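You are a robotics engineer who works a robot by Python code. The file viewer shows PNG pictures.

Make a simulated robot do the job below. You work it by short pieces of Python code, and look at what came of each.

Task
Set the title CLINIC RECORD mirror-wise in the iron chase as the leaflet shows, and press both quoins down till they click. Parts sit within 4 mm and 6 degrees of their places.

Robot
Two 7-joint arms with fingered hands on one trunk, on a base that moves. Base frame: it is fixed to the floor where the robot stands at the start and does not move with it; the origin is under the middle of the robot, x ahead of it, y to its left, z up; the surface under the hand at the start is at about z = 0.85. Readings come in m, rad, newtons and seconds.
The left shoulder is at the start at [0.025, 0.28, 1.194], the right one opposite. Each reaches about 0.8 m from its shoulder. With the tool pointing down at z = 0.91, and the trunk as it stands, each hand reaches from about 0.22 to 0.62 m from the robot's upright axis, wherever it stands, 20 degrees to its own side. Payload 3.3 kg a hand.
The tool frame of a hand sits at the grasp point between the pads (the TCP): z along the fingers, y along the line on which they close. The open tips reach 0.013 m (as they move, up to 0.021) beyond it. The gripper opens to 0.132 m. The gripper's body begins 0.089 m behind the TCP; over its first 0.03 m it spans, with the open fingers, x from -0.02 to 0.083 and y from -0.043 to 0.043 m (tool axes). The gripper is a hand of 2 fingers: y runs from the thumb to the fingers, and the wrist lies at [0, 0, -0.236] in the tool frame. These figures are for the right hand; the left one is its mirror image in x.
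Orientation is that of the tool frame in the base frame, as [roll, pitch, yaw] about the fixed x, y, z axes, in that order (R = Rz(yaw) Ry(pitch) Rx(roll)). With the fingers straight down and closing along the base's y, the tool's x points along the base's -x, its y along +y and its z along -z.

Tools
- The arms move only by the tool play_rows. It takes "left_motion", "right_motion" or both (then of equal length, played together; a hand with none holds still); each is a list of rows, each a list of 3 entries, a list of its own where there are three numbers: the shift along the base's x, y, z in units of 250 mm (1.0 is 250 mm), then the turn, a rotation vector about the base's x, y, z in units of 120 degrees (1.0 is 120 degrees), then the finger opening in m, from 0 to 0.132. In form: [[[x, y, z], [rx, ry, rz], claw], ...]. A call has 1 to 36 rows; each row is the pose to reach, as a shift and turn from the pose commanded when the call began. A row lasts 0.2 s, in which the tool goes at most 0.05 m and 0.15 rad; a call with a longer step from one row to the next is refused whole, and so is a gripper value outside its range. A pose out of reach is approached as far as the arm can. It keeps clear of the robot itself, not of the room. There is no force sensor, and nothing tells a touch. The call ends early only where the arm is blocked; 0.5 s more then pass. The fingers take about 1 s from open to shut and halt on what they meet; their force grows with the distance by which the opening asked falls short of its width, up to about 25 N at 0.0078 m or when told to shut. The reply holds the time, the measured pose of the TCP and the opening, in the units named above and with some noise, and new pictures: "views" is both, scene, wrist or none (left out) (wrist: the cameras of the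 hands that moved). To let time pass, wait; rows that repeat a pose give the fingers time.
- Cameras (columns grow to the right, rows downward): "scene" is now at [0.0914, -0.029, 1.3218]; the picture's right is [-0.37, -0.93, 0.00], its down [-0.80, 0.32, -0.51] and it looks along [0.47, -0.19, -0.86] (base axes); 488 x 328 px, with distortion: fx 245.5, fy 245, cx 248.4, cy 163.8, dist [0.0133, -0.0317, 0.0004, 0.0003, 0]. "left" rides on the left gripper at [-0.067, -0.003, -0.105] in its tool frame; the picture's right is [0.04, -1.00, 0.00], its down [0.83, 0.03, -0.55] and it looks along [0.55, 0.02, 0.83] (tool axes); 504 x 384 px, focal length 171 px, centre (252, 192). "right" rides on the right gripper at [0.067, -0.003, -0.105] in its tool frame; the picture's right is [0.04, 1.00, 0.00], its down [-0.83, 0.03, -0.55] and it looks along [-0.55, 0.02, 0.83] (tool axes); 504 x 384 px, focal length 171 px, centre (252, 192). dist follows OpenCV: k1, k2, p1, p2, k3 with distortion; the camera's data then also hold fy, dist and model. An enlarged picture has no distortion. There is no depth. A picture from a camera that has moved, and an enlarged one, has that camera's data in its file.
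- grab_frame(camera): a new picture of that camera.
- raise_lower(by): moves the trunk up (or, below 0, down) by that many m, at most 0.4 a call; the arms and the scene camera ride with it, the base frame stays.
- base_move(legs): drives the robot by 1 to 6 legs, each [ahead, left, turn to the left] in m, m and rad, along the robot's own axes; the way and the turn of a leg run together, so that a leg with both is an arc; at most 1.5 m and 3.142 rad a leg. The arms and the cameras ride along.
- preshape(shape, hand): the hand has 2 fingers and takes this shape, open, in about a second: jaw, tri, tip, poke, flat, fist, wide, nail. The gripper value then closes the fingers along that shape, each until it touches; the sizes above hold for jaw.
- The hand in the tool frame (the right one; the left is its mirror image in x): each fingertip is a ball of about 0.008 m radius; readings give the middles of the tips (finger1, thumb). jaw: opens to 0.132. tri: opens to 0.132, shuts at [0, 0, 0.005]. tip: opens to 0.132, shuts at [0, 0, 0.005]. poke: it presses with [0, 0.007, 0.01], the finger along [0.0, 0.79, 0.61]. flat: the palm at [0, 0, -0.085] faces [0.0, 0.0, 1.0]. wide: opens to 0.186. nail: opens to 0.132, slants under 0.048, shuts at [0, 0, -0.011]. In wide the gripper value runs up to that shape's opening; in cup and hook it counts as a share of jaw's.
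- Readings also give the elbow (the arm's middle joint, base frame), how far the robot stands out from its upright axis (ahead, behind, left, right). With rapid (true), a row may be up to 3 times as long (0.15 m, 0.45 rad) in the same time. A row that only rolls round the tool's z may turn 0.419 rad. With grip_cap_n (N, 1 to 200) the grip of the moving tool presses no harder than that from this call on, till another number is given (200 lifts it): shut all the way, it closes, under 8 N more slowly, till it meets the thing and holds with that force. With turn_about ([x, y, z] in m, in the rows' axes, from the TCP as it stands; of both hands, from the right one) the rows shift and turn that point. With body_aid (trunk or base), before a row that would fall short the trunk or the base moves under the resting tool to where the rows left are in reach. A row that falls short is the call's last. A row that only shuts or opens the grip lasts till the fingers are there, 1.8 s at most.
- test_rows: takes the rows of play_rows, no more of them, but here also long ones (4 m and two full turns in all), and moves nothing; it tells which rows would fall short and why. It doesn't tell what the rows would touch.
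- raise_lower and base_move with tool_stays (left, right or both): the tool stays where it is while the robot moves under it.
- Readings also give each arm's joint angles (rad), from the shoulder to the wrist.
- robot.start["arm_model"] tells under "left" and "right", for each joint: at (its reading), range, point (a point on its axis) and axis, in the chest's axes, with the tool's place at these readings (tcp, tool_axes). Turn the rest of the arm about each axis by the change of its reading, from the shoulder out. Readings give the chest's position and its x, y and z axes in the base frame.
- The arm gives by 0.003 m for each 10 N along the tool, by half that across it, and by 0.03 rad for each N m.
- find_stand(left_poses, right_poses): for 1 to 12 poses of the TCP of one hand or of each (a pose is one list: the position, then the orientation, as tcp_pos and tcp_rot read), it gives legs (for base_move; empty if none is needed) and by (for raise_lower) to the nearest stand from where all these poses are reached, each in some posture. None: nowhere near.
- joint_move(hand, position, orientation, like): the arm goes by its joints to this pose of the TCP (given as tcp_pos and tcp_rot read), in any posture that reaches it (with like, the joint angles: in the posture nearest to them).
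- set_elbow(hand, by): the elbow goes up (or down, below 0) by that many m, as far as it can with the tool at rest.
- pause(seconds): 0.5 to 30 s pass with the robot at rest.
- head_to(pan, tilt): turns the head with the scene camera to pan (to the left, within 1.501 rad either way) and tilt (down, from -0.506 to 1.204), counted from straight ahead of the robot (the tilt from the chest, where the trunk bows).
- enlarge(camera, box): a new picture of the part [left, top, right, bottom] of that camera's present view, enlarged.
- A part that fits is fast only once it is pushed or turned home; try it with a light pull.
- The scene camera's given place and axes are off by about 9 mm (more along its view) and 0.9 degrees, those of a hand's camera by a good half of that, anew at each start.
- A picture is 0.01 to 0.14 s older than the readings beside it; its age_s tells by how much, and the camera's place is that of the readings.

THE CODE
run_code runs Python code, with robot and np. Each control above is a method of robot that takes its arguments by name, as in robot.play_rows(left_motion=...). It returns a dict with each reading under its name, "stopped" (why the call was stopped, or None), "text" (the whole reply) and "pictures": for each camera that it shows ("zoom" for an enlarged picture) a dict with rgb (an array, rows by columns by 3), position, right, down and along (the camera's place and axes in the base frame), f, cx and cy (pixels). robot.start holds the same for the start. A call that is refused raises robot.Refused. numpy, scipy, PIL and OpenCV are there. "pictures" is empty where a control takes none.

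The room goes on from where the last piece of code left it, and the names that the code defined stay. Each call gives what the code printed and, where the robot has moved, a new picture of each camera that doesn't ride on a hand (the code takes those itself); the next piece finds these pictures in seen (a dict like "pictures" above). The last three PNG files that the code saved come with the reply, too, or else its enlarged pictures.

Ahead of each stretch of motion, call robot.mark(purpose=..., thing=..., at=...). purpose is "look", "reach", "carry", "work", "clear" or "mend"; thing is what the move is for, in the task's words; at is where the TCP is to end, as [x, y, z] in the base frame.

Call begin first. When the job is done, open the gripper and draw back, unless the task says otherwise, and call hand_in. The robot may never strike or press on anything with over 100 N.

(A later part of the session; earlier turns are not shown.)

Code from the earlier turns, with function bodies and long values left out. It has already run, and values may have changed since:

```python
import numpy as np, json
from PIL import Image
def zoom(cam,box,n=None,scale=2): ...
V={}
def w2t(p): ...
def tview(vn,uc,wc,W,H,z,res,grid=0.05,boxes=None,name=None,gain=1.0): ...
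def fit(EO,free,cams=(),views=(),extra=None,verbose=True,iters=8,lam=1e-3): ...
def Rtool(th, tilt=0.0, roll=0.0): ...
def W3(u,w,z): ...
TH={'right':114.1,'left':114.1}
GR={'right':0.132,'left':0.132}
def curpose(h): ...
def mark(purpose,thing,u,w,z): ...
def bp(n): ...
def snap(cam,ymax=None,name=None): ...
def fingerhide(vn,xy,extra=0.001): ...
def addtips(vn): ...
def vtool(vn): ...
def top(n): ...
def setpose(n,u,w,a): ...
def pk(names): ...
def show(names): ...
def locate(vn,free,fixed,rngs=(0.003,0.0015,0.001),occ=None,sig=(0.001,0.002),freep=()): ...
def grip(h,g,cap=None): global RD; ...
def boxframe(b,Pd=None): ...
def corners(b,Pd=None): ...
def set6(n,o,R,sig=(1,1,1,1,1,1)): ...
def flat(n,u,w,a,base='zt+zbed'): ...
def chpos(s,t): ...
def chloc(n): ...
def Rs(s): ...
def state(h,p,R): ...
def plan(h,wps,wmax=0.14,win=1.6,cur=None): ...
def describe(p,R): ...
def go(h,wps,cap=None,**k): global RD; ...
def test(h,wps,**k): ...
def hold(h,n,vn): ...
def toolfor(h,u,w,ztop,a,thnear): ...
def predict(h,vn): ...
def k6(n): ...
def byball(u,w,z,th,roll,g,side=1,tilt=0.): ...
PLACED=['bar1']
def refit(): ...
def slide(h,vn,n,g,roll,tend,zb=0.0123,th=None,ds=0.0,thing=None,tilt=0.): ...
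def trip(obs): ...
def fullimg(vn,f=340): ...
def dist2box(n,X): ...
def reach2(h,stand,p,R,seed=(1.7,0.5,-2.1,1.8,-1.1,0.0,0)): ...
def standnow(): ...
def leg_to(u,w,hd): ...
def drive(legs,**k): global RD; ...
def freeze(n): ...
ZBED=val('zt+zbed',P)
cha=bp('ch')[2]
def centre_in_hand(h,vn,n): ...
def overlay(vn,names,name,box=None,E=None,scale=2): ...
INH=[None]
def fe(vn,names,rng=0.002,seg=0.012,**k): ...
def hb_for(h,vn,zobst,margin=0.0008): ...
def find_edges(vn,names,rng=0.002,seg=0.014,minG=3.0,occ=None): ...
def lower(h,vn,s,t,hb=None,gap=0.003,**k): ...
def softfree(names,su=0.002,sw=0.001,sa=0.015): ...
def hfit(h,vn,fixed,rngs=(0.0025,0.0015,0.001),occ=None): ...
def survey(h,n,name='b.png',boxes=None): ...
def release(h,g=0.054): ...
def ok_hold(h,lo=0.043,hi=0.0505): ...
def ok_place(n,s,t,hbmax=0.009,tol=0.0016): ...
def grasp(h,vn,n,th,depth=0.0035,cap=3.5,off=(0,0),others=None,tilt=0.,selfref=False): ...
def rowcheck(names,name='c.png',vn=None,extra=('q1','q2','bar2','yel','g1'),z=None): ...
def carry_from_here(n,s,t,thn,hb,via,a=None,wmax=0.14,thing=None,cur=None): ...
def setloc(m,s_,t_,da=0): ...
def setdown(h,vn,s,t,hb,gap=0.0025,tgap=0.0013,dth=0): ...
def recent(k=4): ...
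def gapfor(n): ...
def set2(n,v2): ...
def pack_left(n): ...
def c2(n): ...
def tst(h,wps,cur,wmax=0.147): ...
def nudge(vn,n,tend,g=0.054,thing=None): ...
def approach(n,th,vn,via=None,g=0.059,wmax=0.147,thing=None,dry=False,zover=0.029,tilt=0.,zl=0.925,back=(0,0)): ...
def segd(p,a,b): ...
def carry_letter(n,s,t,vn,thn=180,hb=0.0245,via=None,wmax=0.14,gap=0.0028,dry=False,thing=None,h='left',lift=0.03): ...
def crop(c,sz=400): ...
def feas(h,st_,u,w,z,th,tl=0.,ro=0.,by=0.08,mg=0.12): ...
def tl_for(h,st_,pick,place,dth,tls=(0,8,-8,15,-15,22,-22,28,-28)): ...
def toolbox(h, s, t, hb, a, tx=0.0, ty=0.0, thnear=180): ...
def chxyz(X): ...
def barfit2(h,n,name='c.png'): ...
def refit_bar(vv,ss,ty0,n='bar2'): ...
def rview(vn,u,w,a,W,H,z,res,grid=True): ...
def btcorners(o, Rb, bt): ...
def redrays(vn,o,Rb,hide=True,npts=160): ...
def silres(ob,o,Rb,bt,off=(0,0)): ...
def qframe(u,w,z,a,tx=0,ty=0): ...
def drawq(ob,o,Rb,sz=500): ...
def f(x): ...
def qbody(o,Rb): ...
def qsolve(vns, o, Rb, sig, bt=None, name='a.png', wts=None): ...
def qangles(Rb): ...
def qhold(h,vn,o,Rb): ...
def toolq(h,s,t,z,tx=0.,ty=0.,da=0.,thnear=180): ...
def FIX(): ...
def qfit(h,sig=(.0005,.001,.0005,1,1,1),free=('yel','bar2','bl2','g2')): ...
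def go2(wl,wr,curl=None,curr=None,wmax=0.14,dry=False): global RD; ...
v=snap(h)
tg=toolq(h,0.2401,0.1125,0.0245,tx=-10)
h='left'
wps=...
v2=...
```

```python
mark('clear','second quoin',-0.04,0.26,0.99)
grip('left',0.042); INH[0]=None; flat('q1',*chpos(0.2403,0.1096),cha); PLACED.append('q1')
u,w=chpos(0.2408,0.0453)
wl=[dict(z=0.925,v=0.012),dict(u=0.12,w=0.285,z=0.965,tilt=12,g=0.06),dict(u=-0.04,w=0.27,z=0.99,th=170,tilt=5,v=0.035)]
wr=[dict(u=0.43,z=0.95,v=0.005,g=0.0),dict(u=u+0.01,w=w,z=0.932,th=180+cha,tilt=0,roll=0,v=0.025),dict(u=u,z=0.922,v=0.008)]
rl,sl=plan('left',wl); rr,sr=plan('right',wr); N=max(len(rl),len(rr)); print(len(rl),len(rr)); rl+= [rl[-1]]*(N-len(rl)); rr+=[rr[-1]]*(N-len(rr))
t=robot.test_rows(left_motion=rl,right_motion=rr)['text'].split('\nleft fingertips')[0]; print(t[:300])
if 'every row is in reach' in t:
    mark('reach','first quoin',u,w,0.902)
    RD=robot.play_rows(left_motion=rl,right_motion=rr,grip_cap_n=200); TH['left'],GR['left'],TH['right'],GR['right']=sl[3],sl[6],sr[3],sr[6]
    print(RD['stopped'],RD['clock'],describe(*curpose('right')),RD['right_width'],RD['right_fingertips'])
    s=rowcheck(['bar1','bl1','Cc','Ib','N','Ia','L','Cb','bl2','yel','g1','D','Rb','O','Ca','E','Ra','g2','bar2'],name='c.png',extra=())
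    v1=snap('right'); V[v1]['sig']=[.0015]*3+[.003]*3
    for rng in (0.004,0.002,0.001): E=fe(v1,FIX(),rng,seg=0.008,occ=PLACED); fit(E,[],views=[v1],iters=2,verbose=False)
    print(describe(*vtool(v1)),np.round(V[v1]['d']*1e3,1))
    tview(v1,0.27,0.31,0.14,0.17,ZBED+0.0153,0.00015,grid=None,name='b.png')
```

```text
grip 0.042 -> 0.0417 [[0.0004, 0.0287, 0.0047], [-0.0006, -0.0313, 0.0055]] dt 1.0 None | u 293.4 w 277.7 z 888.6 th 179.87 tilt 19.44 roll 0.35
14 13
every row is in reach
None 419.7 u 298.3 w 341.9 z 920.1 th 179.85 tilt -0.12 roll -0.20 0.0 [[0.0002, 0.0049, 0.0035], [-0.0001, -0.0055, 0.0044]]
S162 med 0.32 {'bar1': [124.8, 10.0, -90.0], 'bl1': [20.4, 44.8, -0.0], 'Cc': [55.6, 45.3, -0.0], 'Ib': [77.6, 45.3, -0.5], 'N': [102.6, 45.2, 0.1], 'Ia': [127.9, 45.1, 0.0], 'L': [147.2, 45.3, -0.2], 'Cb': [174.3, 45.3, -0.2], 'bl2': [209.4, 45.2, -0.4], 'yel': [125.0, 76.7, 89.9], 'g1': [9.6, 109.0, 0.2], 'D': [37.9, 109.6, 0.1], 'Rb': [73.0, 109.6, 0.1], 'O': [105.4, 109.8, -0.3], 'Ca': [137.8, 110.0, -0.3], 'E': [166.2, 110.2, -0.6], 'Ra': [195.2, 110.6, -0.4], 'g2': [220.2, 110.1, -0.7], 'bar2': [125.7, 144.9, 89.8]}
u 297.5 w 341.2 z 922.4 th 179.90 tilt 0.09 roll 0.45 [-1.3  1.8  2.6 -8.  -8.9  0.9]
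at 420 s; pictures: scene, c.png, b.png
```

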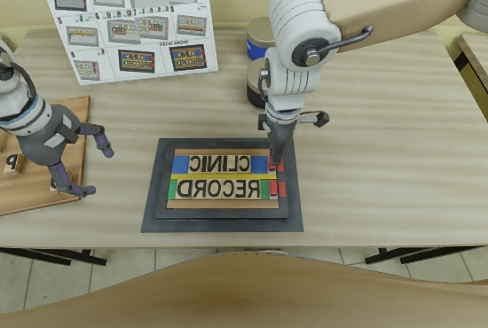

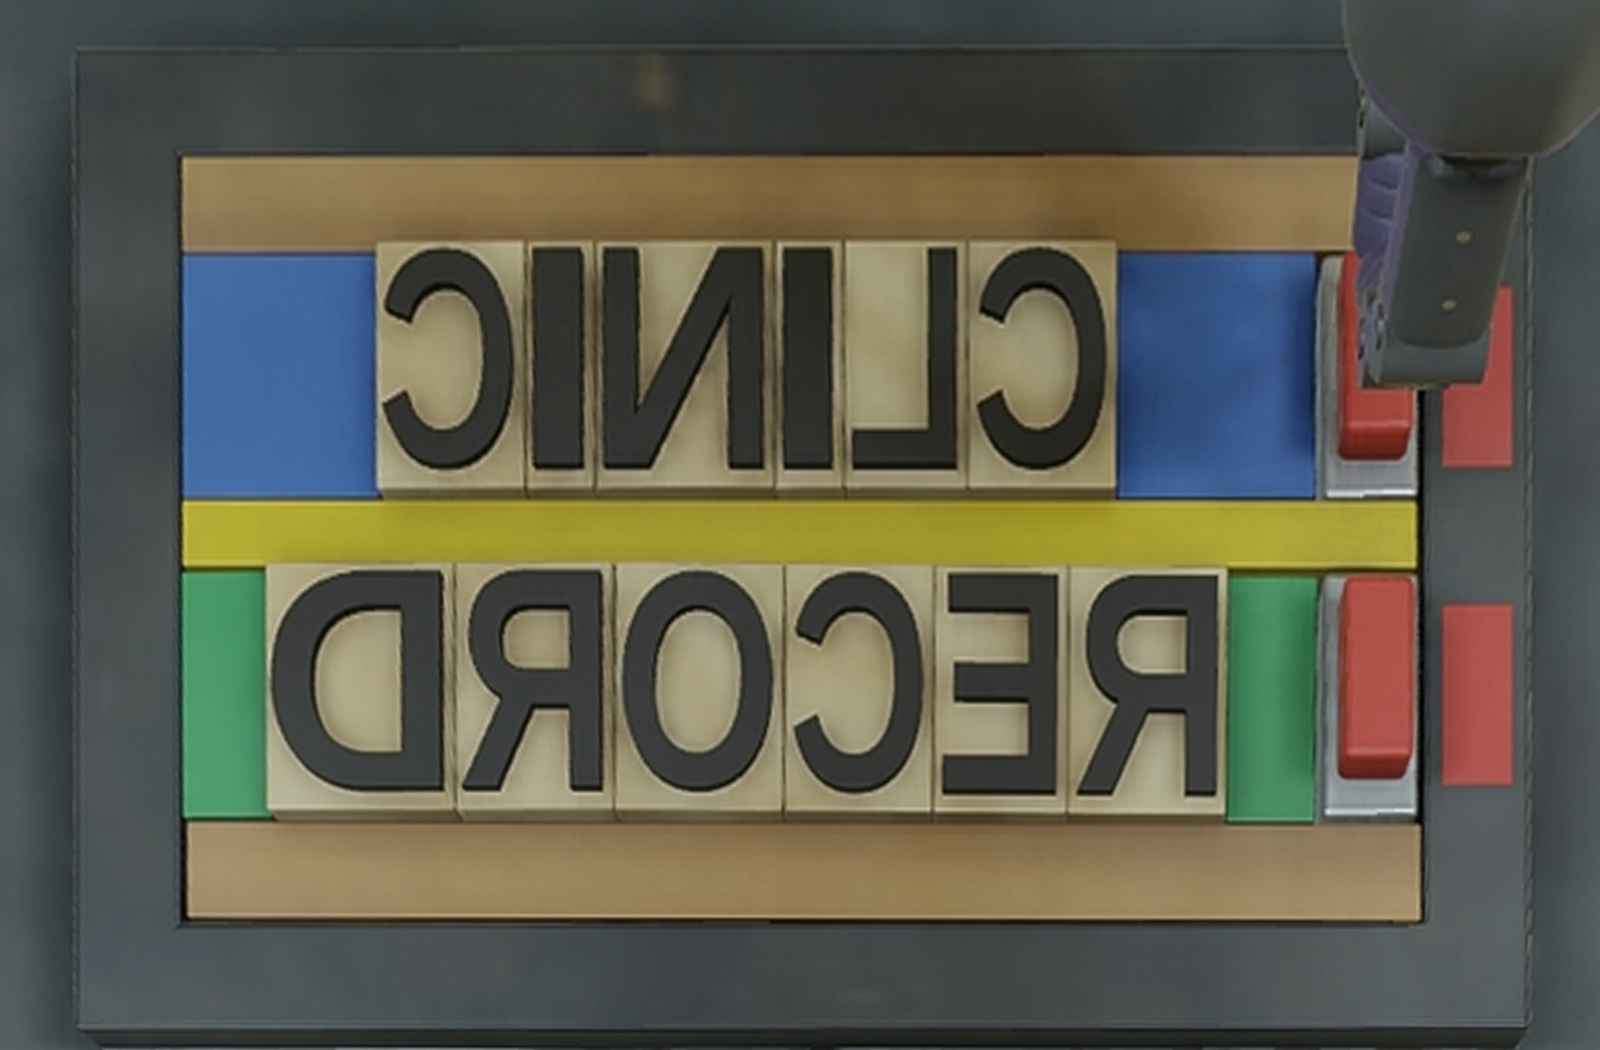

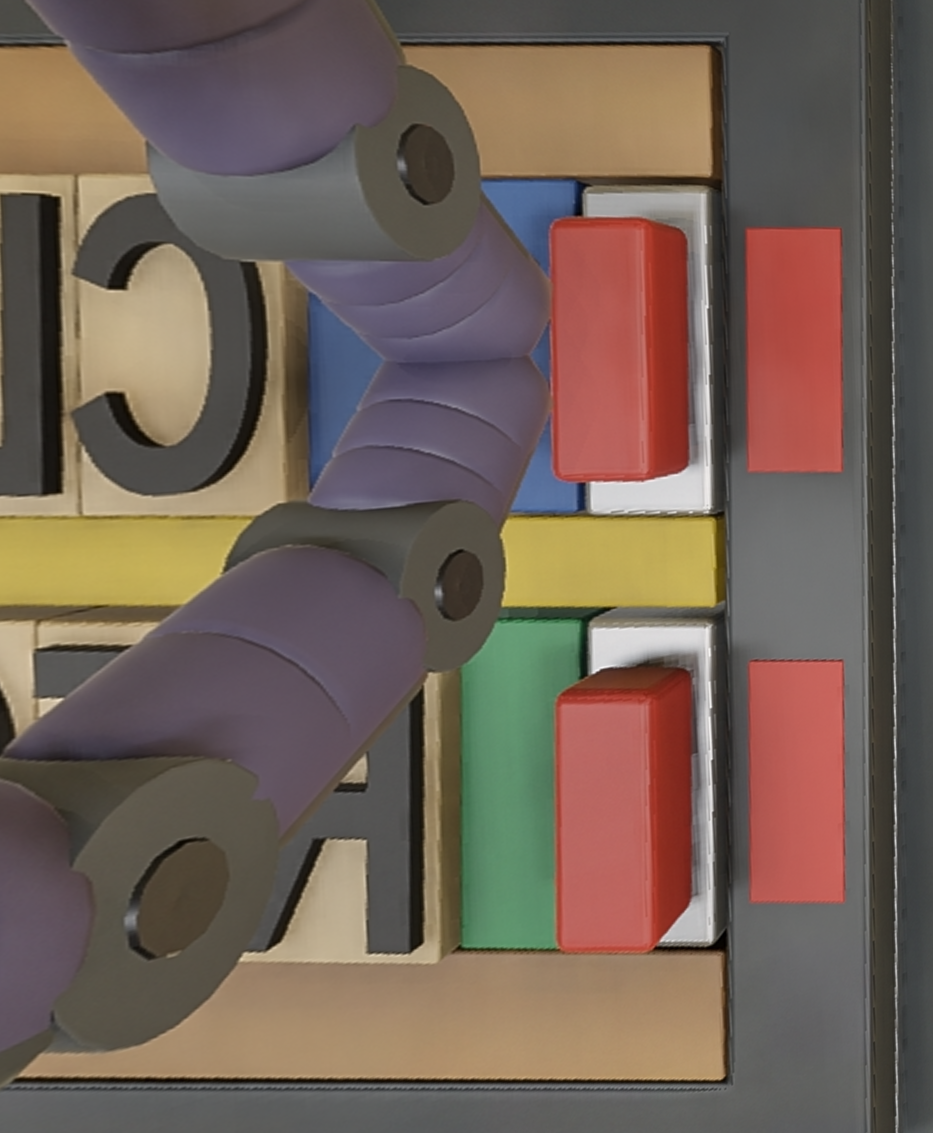

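```python
QB={}
for qn in ('q2','q1'):
    u,w,a=bp(qn); o,Rb=qsolve([v1]+([s] if qn=='q1' else []),*qframe(u,w,ZBED,a),[.002,.002,.002,.01,.01,2],name='a.png'); QB[qn]=(o,Rb); print(qn,np.round(chxyz(o[None])[0],2),qangles(Rb))
h='right'; u,w=w2t(QB['q2'][0]); cur=vtool(v1); print(u,w)
wps=[dict(u=u,w=w,z=0.906,th=180+cha,tilt=0,roll=0,v=0.007),dict(z=0.8885,v=0.004),dict(n=1)]
if test(h,wps,cur=cur):
    mark('work','first quoin',u,w,0.893); go(h,wps,cur=cur)
    def look(name='b.png'):
        v=snap('right'); V[v]['sig']=[.002]*3+[.004]*3
        for rng in (0.004,0.002,0.001): E=fe(v,FIX(),rng,seg=0.008,occ=PLACED); fit(E,[],views=[v],iters=2,verbose=False)
        print(v,describe(*vtool(v)),np.round(V[v]['d']*1e3,1)); tview(v,0.285,0.31,0.11,0.15,ZBED+0.0153,0.00012,grid=None,name=name); return v
    v=look(); z=zoom('right',[200,140,305,220],'c.png',scale=2)
```

```text
qsolve [ 0.22 -0.59  3.31  0.   -0.    0.33] [0.07]
q2 [241.02  46.19   3.31] [ 0.39  0.   -0.  ]
  qsolve [ 0.36 -0.73  1.75  0.   -0.   -0.58] [0.11, 0.35]
q1 [240.66 110.33   1.75] [-0.51  0.   -0.  ]
0.2988213828959411 0.34219172959113014
10 rows: every row is in reach
10 rows; stopped: None | aim [298.8 342.2 888.5] [180.06   0.     0.  ] | at u 299.2 w 343.5 z 900.1 th 180.21 tilt -0.04 roll -0.40 | width 0.0
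  q [1.73, 0.07, -2.03, 1.674, -1.108, 0.106, 0.091] tips [[0.0003, 0.006, 0.004], [-0.0002, -0.0039, 0.0024]] t 421.8
R164 u 299.7 w 343.5 z 900.4 th 180.27 tilt -0.21 roll 0.22 [ -1.3  -0.4   0.1  -1.7 -11.1   1.1]
at 422 s; pictures: scene, a.png, b.png, c.png
```

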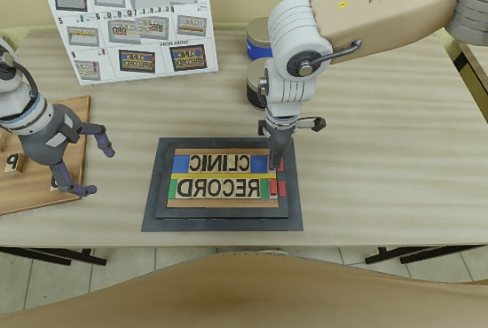

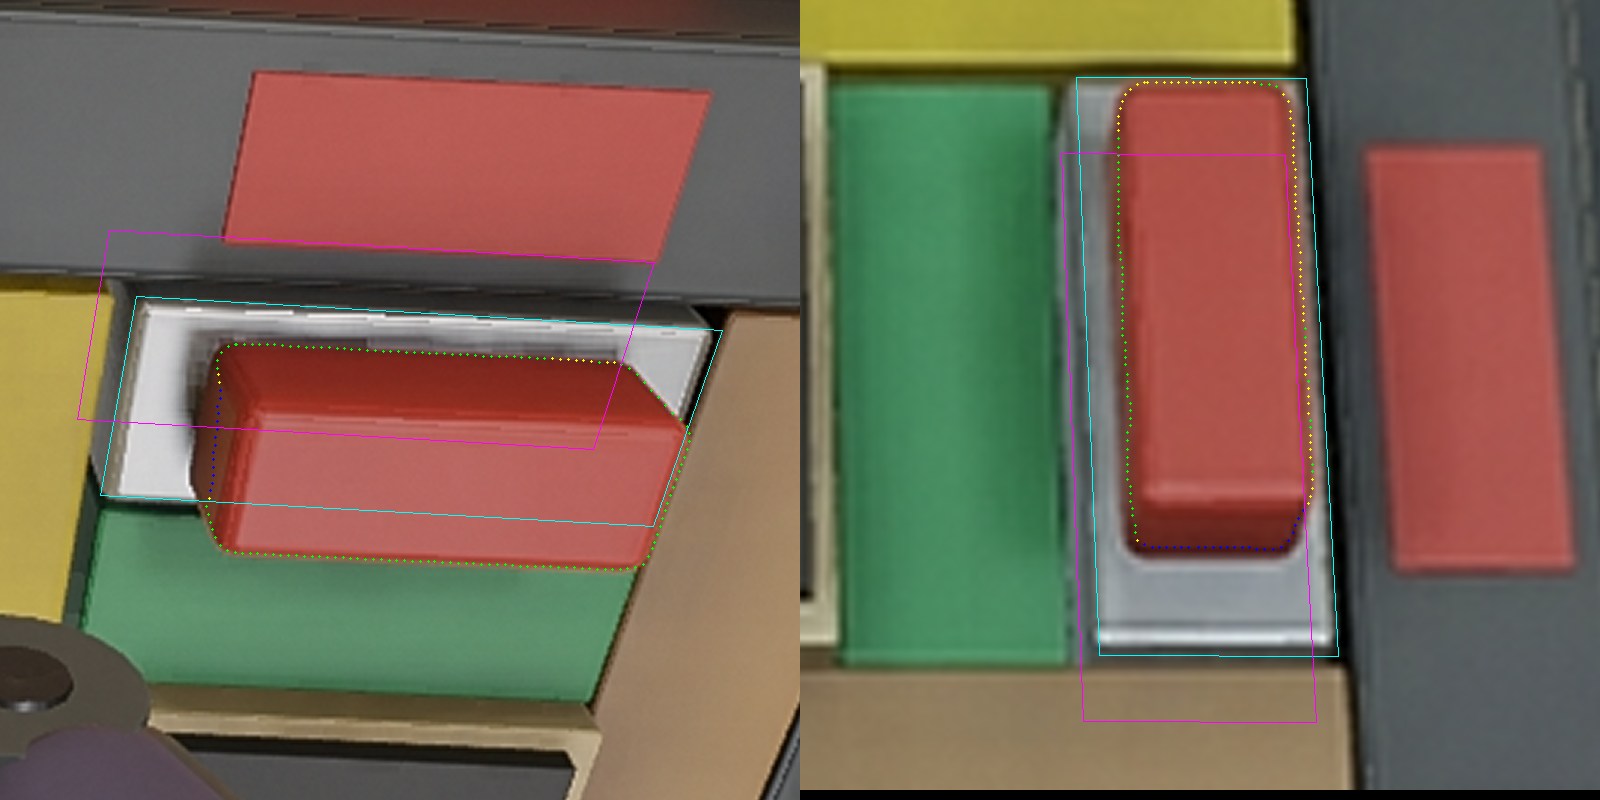

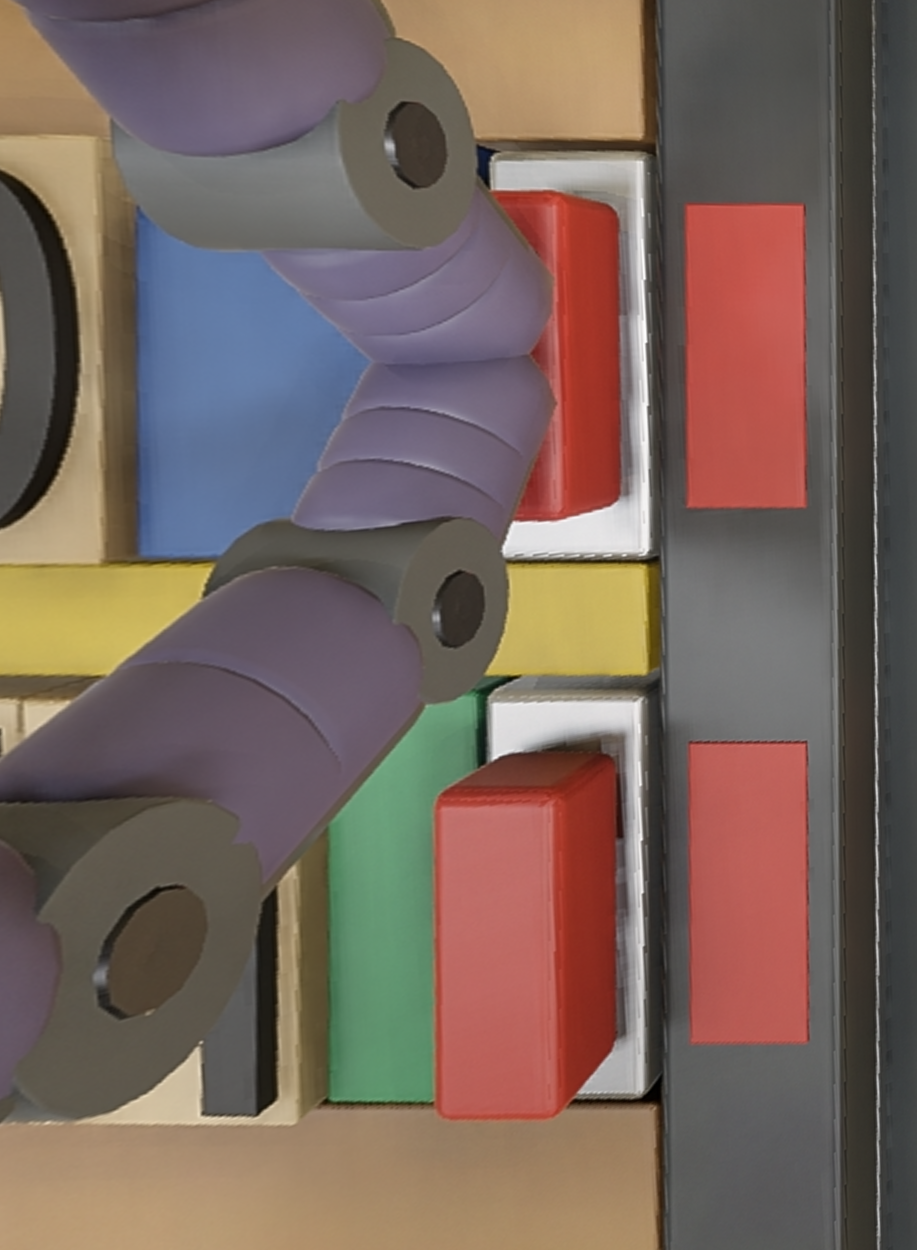

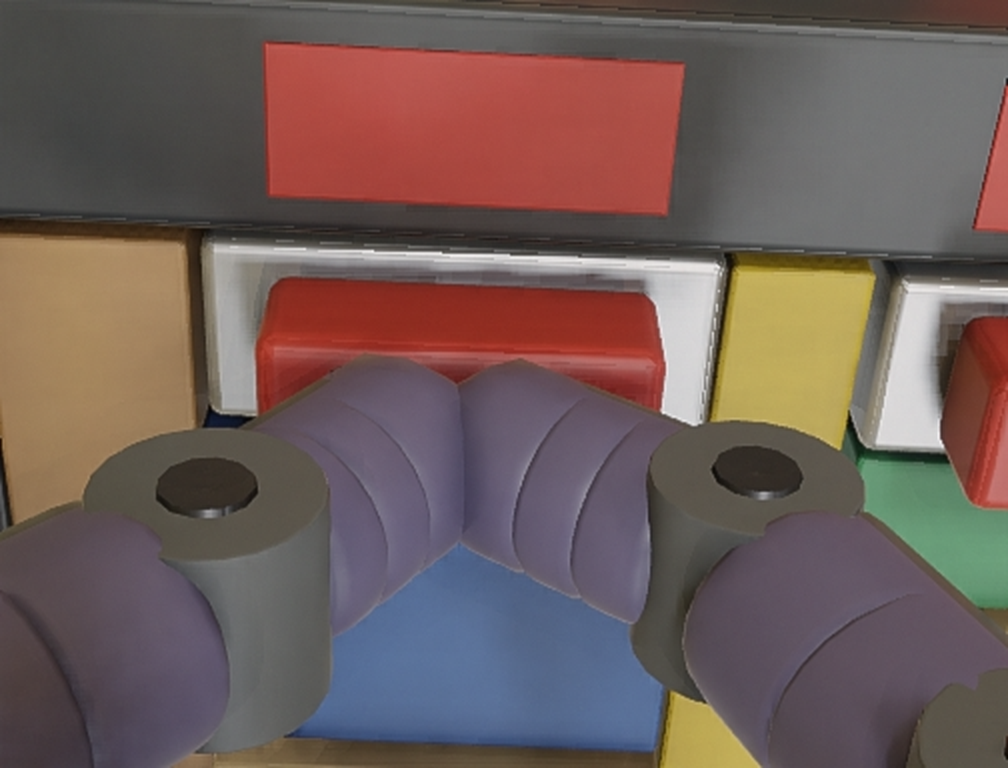

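```python
s2=snap('scene'); V[s2]['sig']=[.0015]*3+[.003]*3
for rng in (0.004,0.002,0.001): E=fe(s2,FIX(),rng,seg=0.008,occ=PLACED); fit(E,[],views=[s2],iters=2,verbose=False)
print(np.round(V[s2]['d']*1e3,1),np.round(V[s]['d']*1e3,1),RD['chest position'],V[s]['rd']['chest position'],RD['chest axes'],V[s]['rd']['chest axes'])
im=Image.new('RGB',(2000,1750)); u,w=chpos(0.2405,0.077)
for i,k in enumerate((s,s2,v1,v)): im.paste(rview(k,u,w,cha,0.04,0.14,ZBED+0.0153,0.00008,grid=False),(500*i,0))
im.save('a.png')
```

```text
[ 0.   1.2  1.  -2.1  0.1 -0.6] [-0.   1.   0.8 -1.7 -0.1 -0.8] [-0.1053, -0.204, 1.2615] [-0.1016, -0.2061, 1.2607] [[0.9401, -0.3407, -0.013], [0.3408, 0.9402, -0.0011], [0.0126, -0.0034, 0.9999]] [[0.9401, -0.3406, -0.0154], [0.3407, 0.9402, -0.0009], [0.0148, -0.0044, 0.9999]]
at 422 s; pictures: a.png
```

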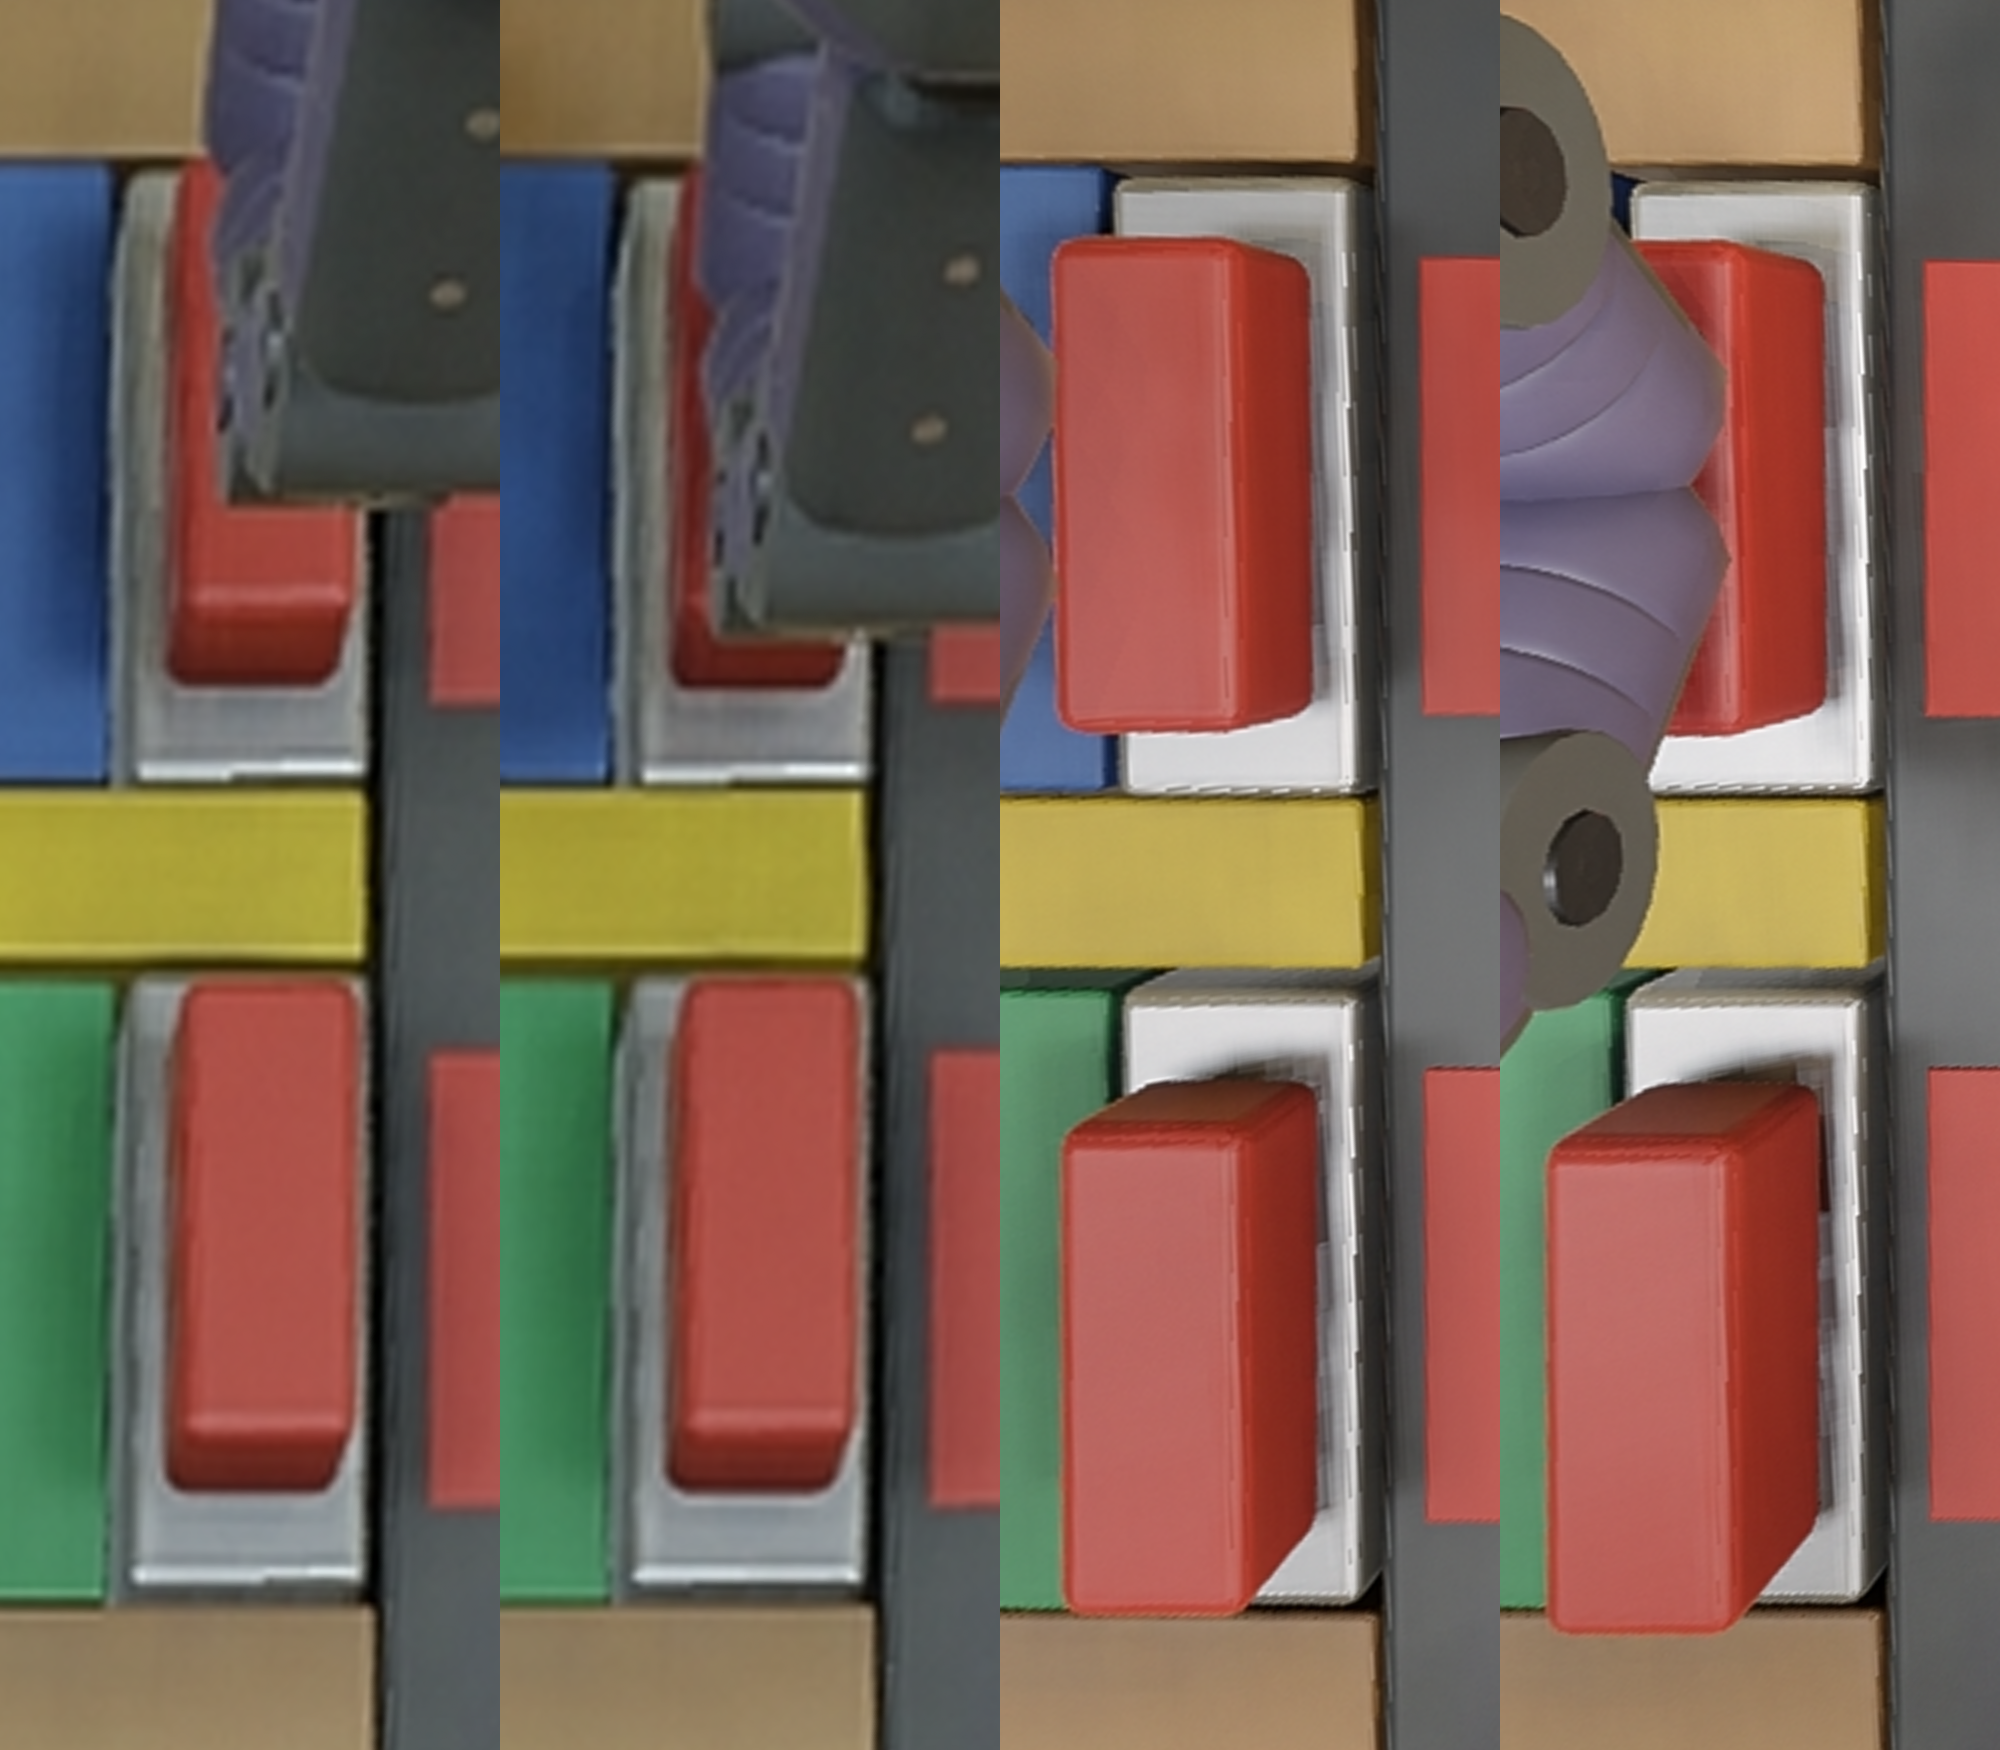

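```python
h='right'; u,w=w2t(QB['q1'][0]); p,R=vtool(v1)
cur=(W3(0.2988,0.3422,0.8885),Rtool(np.radians(180.06)))
wps=[dict(z=0.913,v=0.008),dict(u=u,w=w,z=0.914,v=0.025),dict(z=0.911,v=0.008)]
if test(h,wps,cur=cur):
    mark('reach','second quoin',u,w,0.902); go(h,wps,cur=cur); v3=look()
    s3=snap('scene'); V[s3]['sig']=[.0015]*3+[.003]*3
    for rng in (0.004,0.002,0.001): E=fe(s3,FIX(),rng,seg=0.008,occ=PLACED); fit(E,[],views=[s3],iters=2,verbose=False)
    im=Image.new('RGB',(2000,1750)); u,w=chpos(0.2405,0.077)
    for i,k in enumerate((s,s3,v1,v3)): im.paste(rview(k,u,w,cha,0.04,0.14,ZBED+0.0153,0.00008,grid=False),(500*i,0))
    im.save('a.png')
```

```text
8 rows: every row is in reach
8 rows; stopped: None | aim [298.5 278.1 911. ] [180.06   0.     0.  ] | at u 299.7 w 279.5 z 911.4 th 180.37 tilt 0.06 roll -0.61 | width 0.0
  q [1.738, 0.072, -1.95, 1.969, -1.168, 0.012, 0.363] tips [[0.0004, 0.0059, 0.0044], [-0.0002, -0.0039, 0.0024]] t 423.8
R166 u 298.8 w 278.5 z 912.4 th 180.30 tilt 0.41 roll -0.94 [ 0.3  1.6  1.5 -3.2  7.8 -1.3]
at 424 s; pictures: scene, b.png, a.png
```

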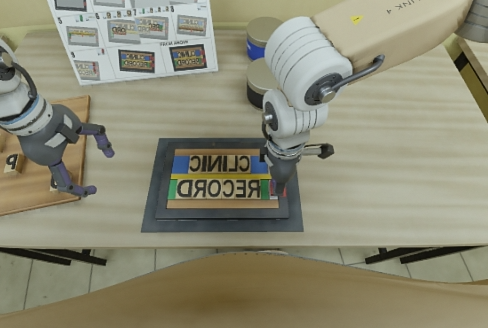

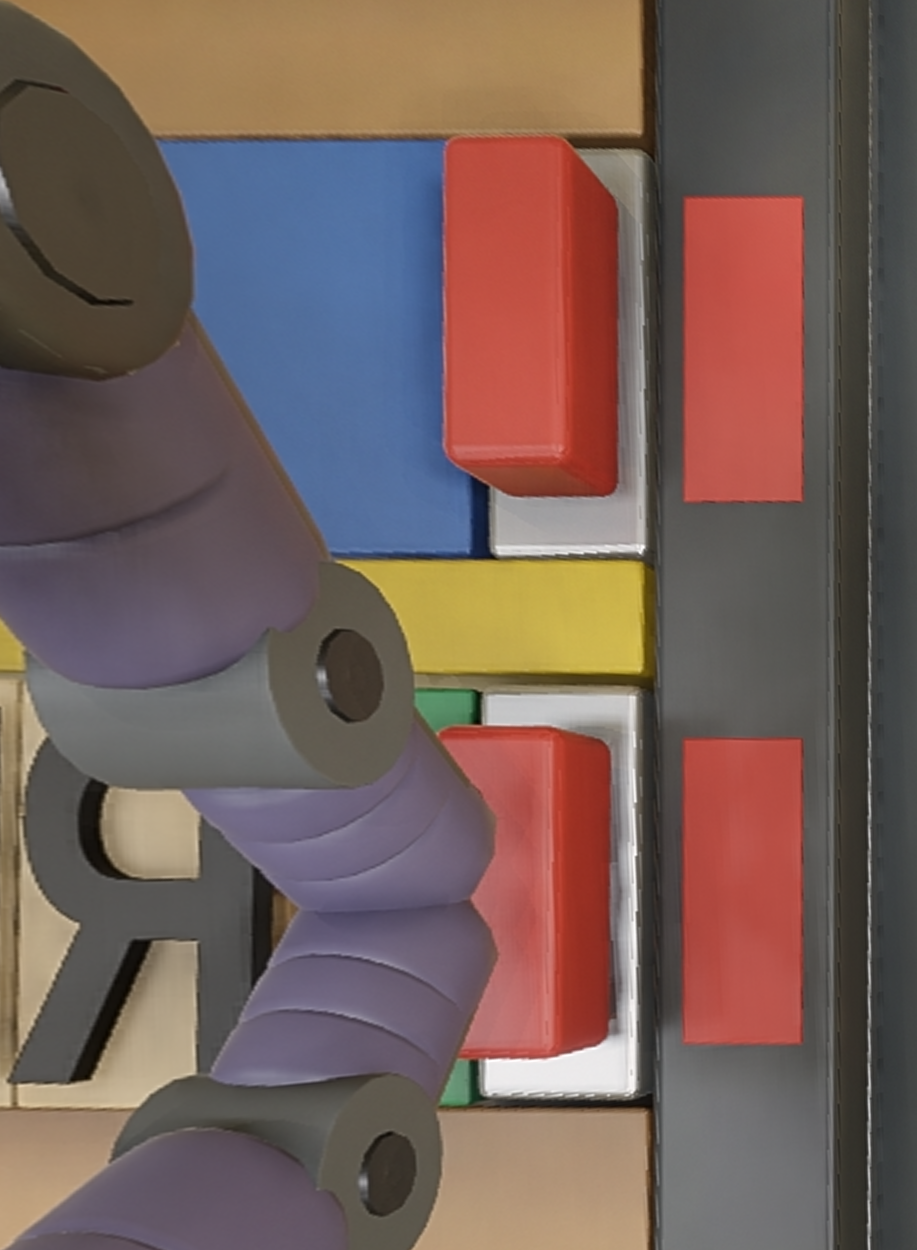

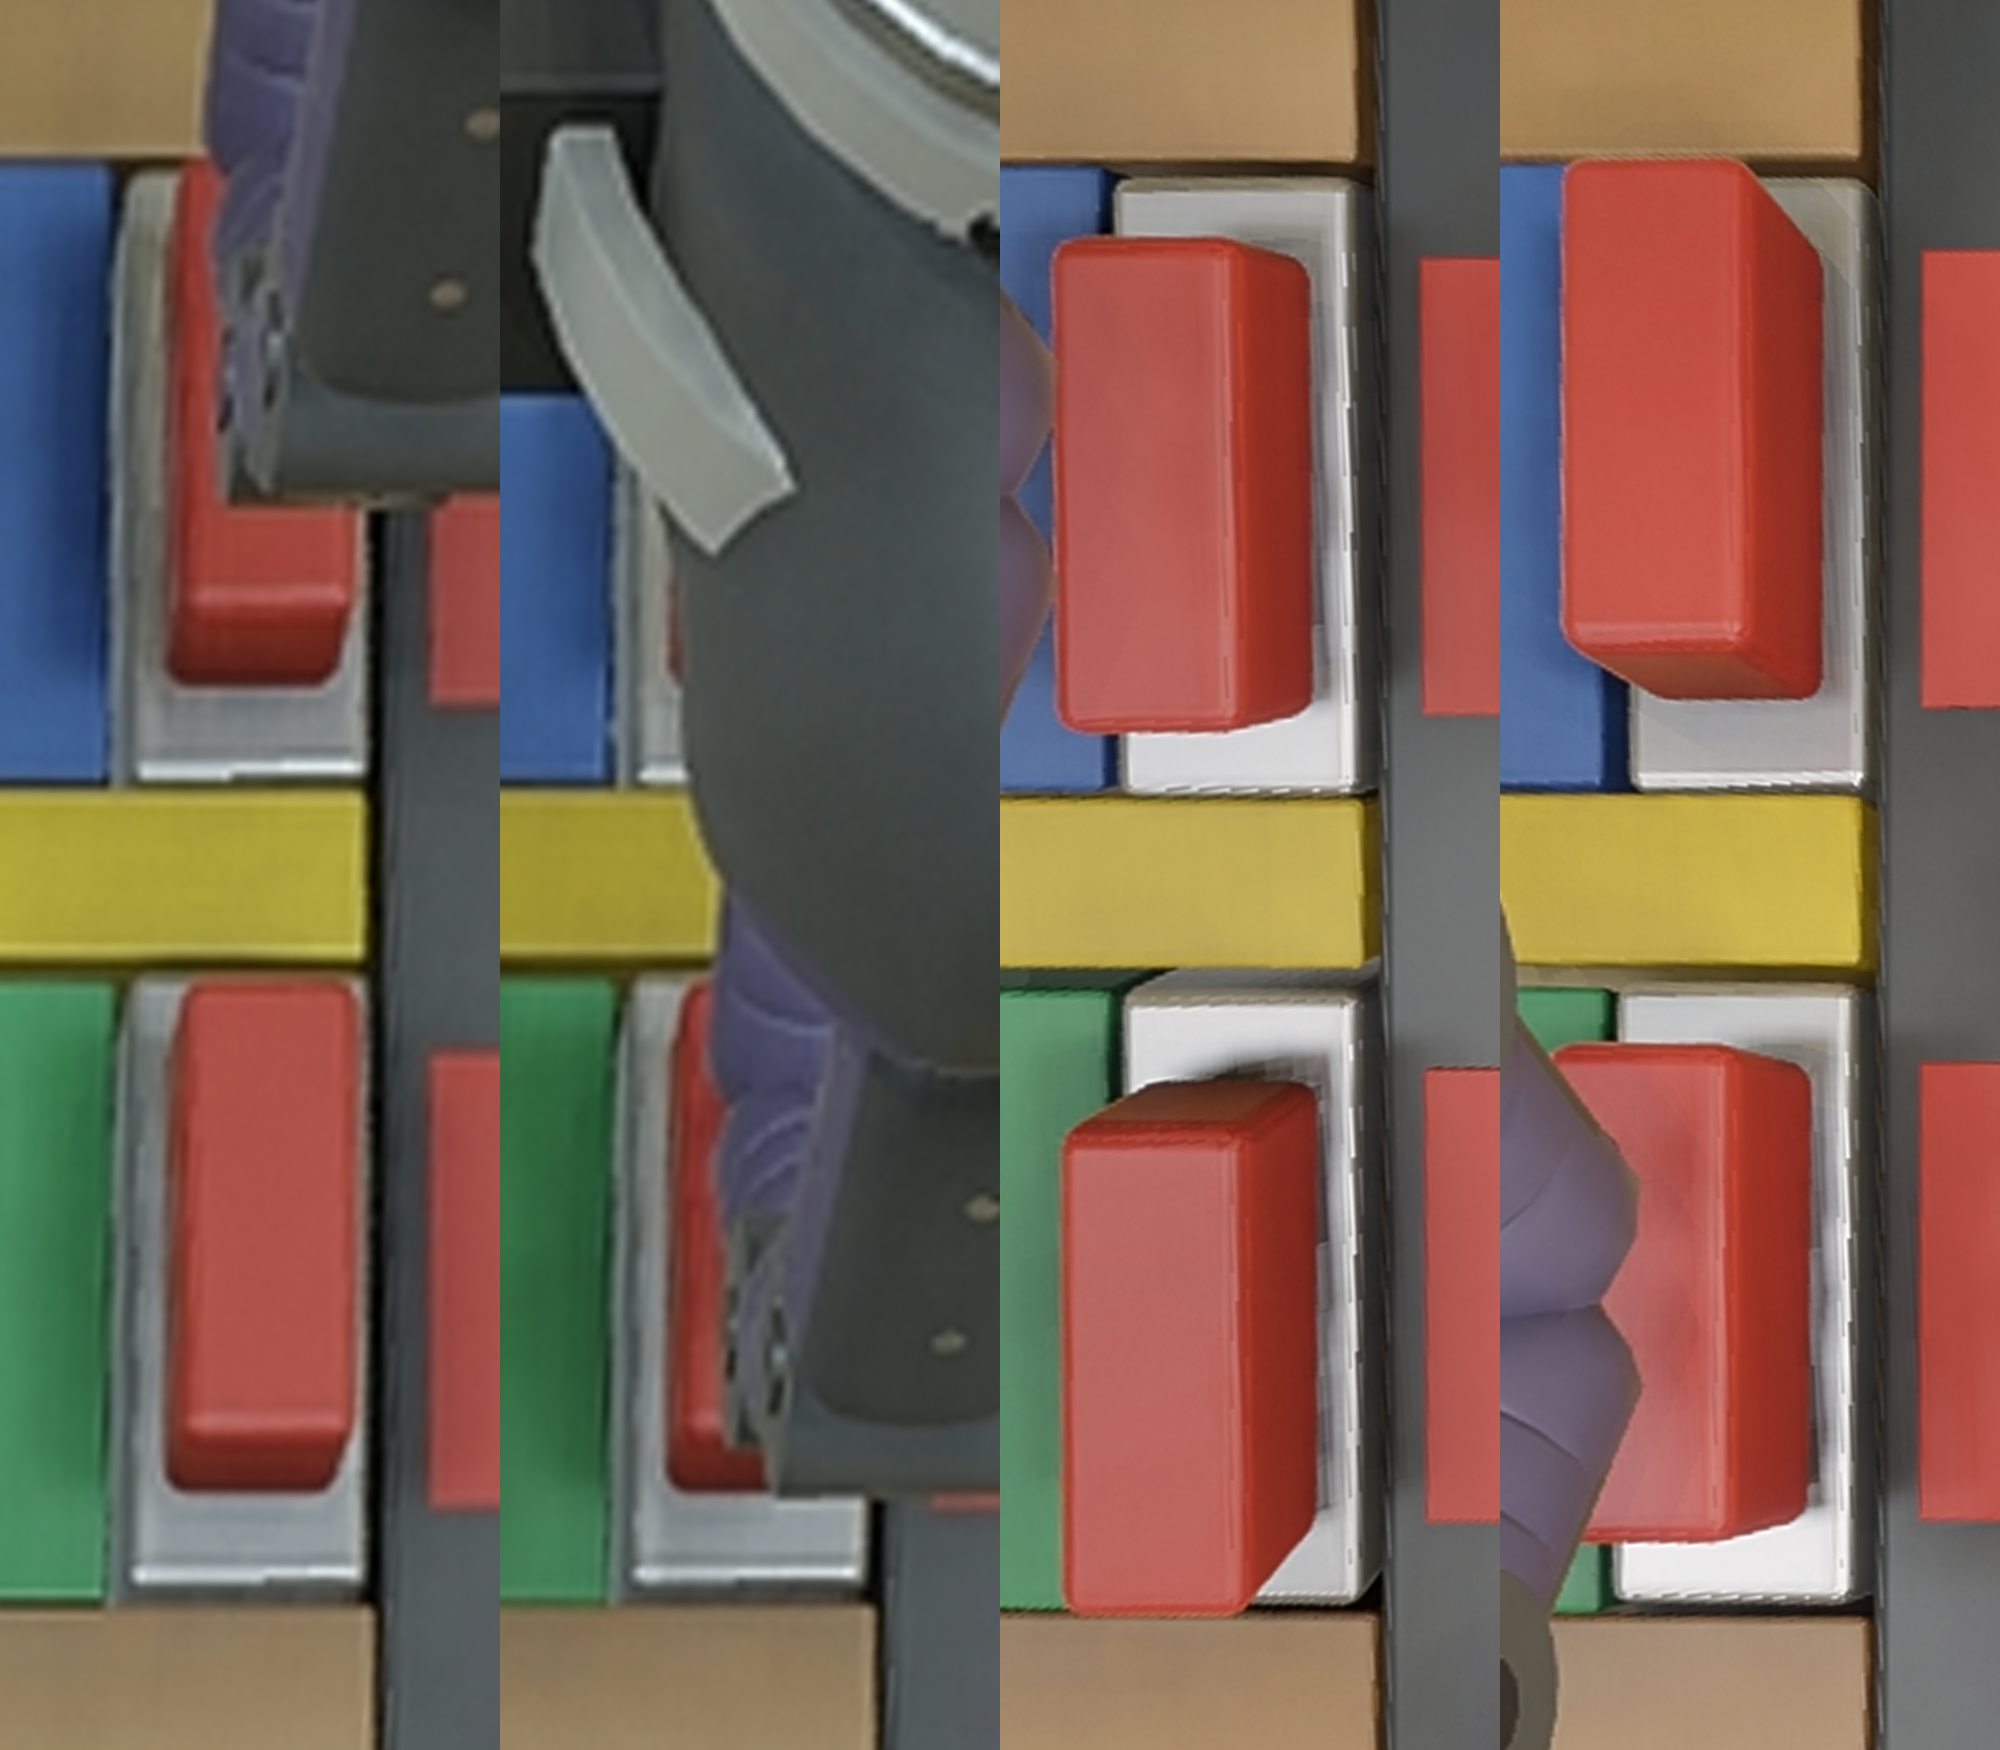

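```python
h='right'; u,w=w2t(QB['q1'][0]); cur=vtool(v3)
wps=[dict(u=u,w=w,z=0.905,th=180+cha,tilt=0,roll=0,v=0.006),dict(z=0.8895,v=0.004),dict(n=1)]
if test(h,wps,cur=cur):
    mark('work','second quoin',u,w,0.90); go(h,wps,cur=cur); v4=look()
    s4=snap('scene'); V[s4]['sig']=[.0015]*3+[.003]*3
    for rng in (0.004,0.002,0.001): E=fe(s4,FIX(),rng,seg=0.008,occ=PLACED); fit(E,[],views=[s4],iters=2,verbose=False)
    im=Image.new('RGB',(2000,1750)); u,w=chpos(0.2405,0.077)
    for i,k in enumerate((s3,s4,v3,v4)): im.paste(rview(k,u,w,cha,0.04,0.14,ZBED+0.0153,0.00008,grid=False),(500*i,0))
    im.save('a.png')
```

```text
8 rows: every row is in reach
8 rows; stopped: None | aim [298.5 278.1 889.5] [180.06   0.     0.  ] | at u 296.4 w 279.0 z 899.8 th 179.81 tilt -0.26 roll 0.60 | width 0.0
  q [1.721, 0.058, -1.979, 1.962, -1.147, -0.035, 0.375] tips [[-0.0005, 0.0063, 0.0043], [-0.0002, -0.0039, 0.0024]] t 425.5
R168 u 298.4 w 278.0 z 900.3 th 179.83 tilt -0.40 roll 0.53 [-1.6 -1.7  0.3  2.8  0.1  0.3]
at 426 s; pictures: scene, b.png, a.png
```

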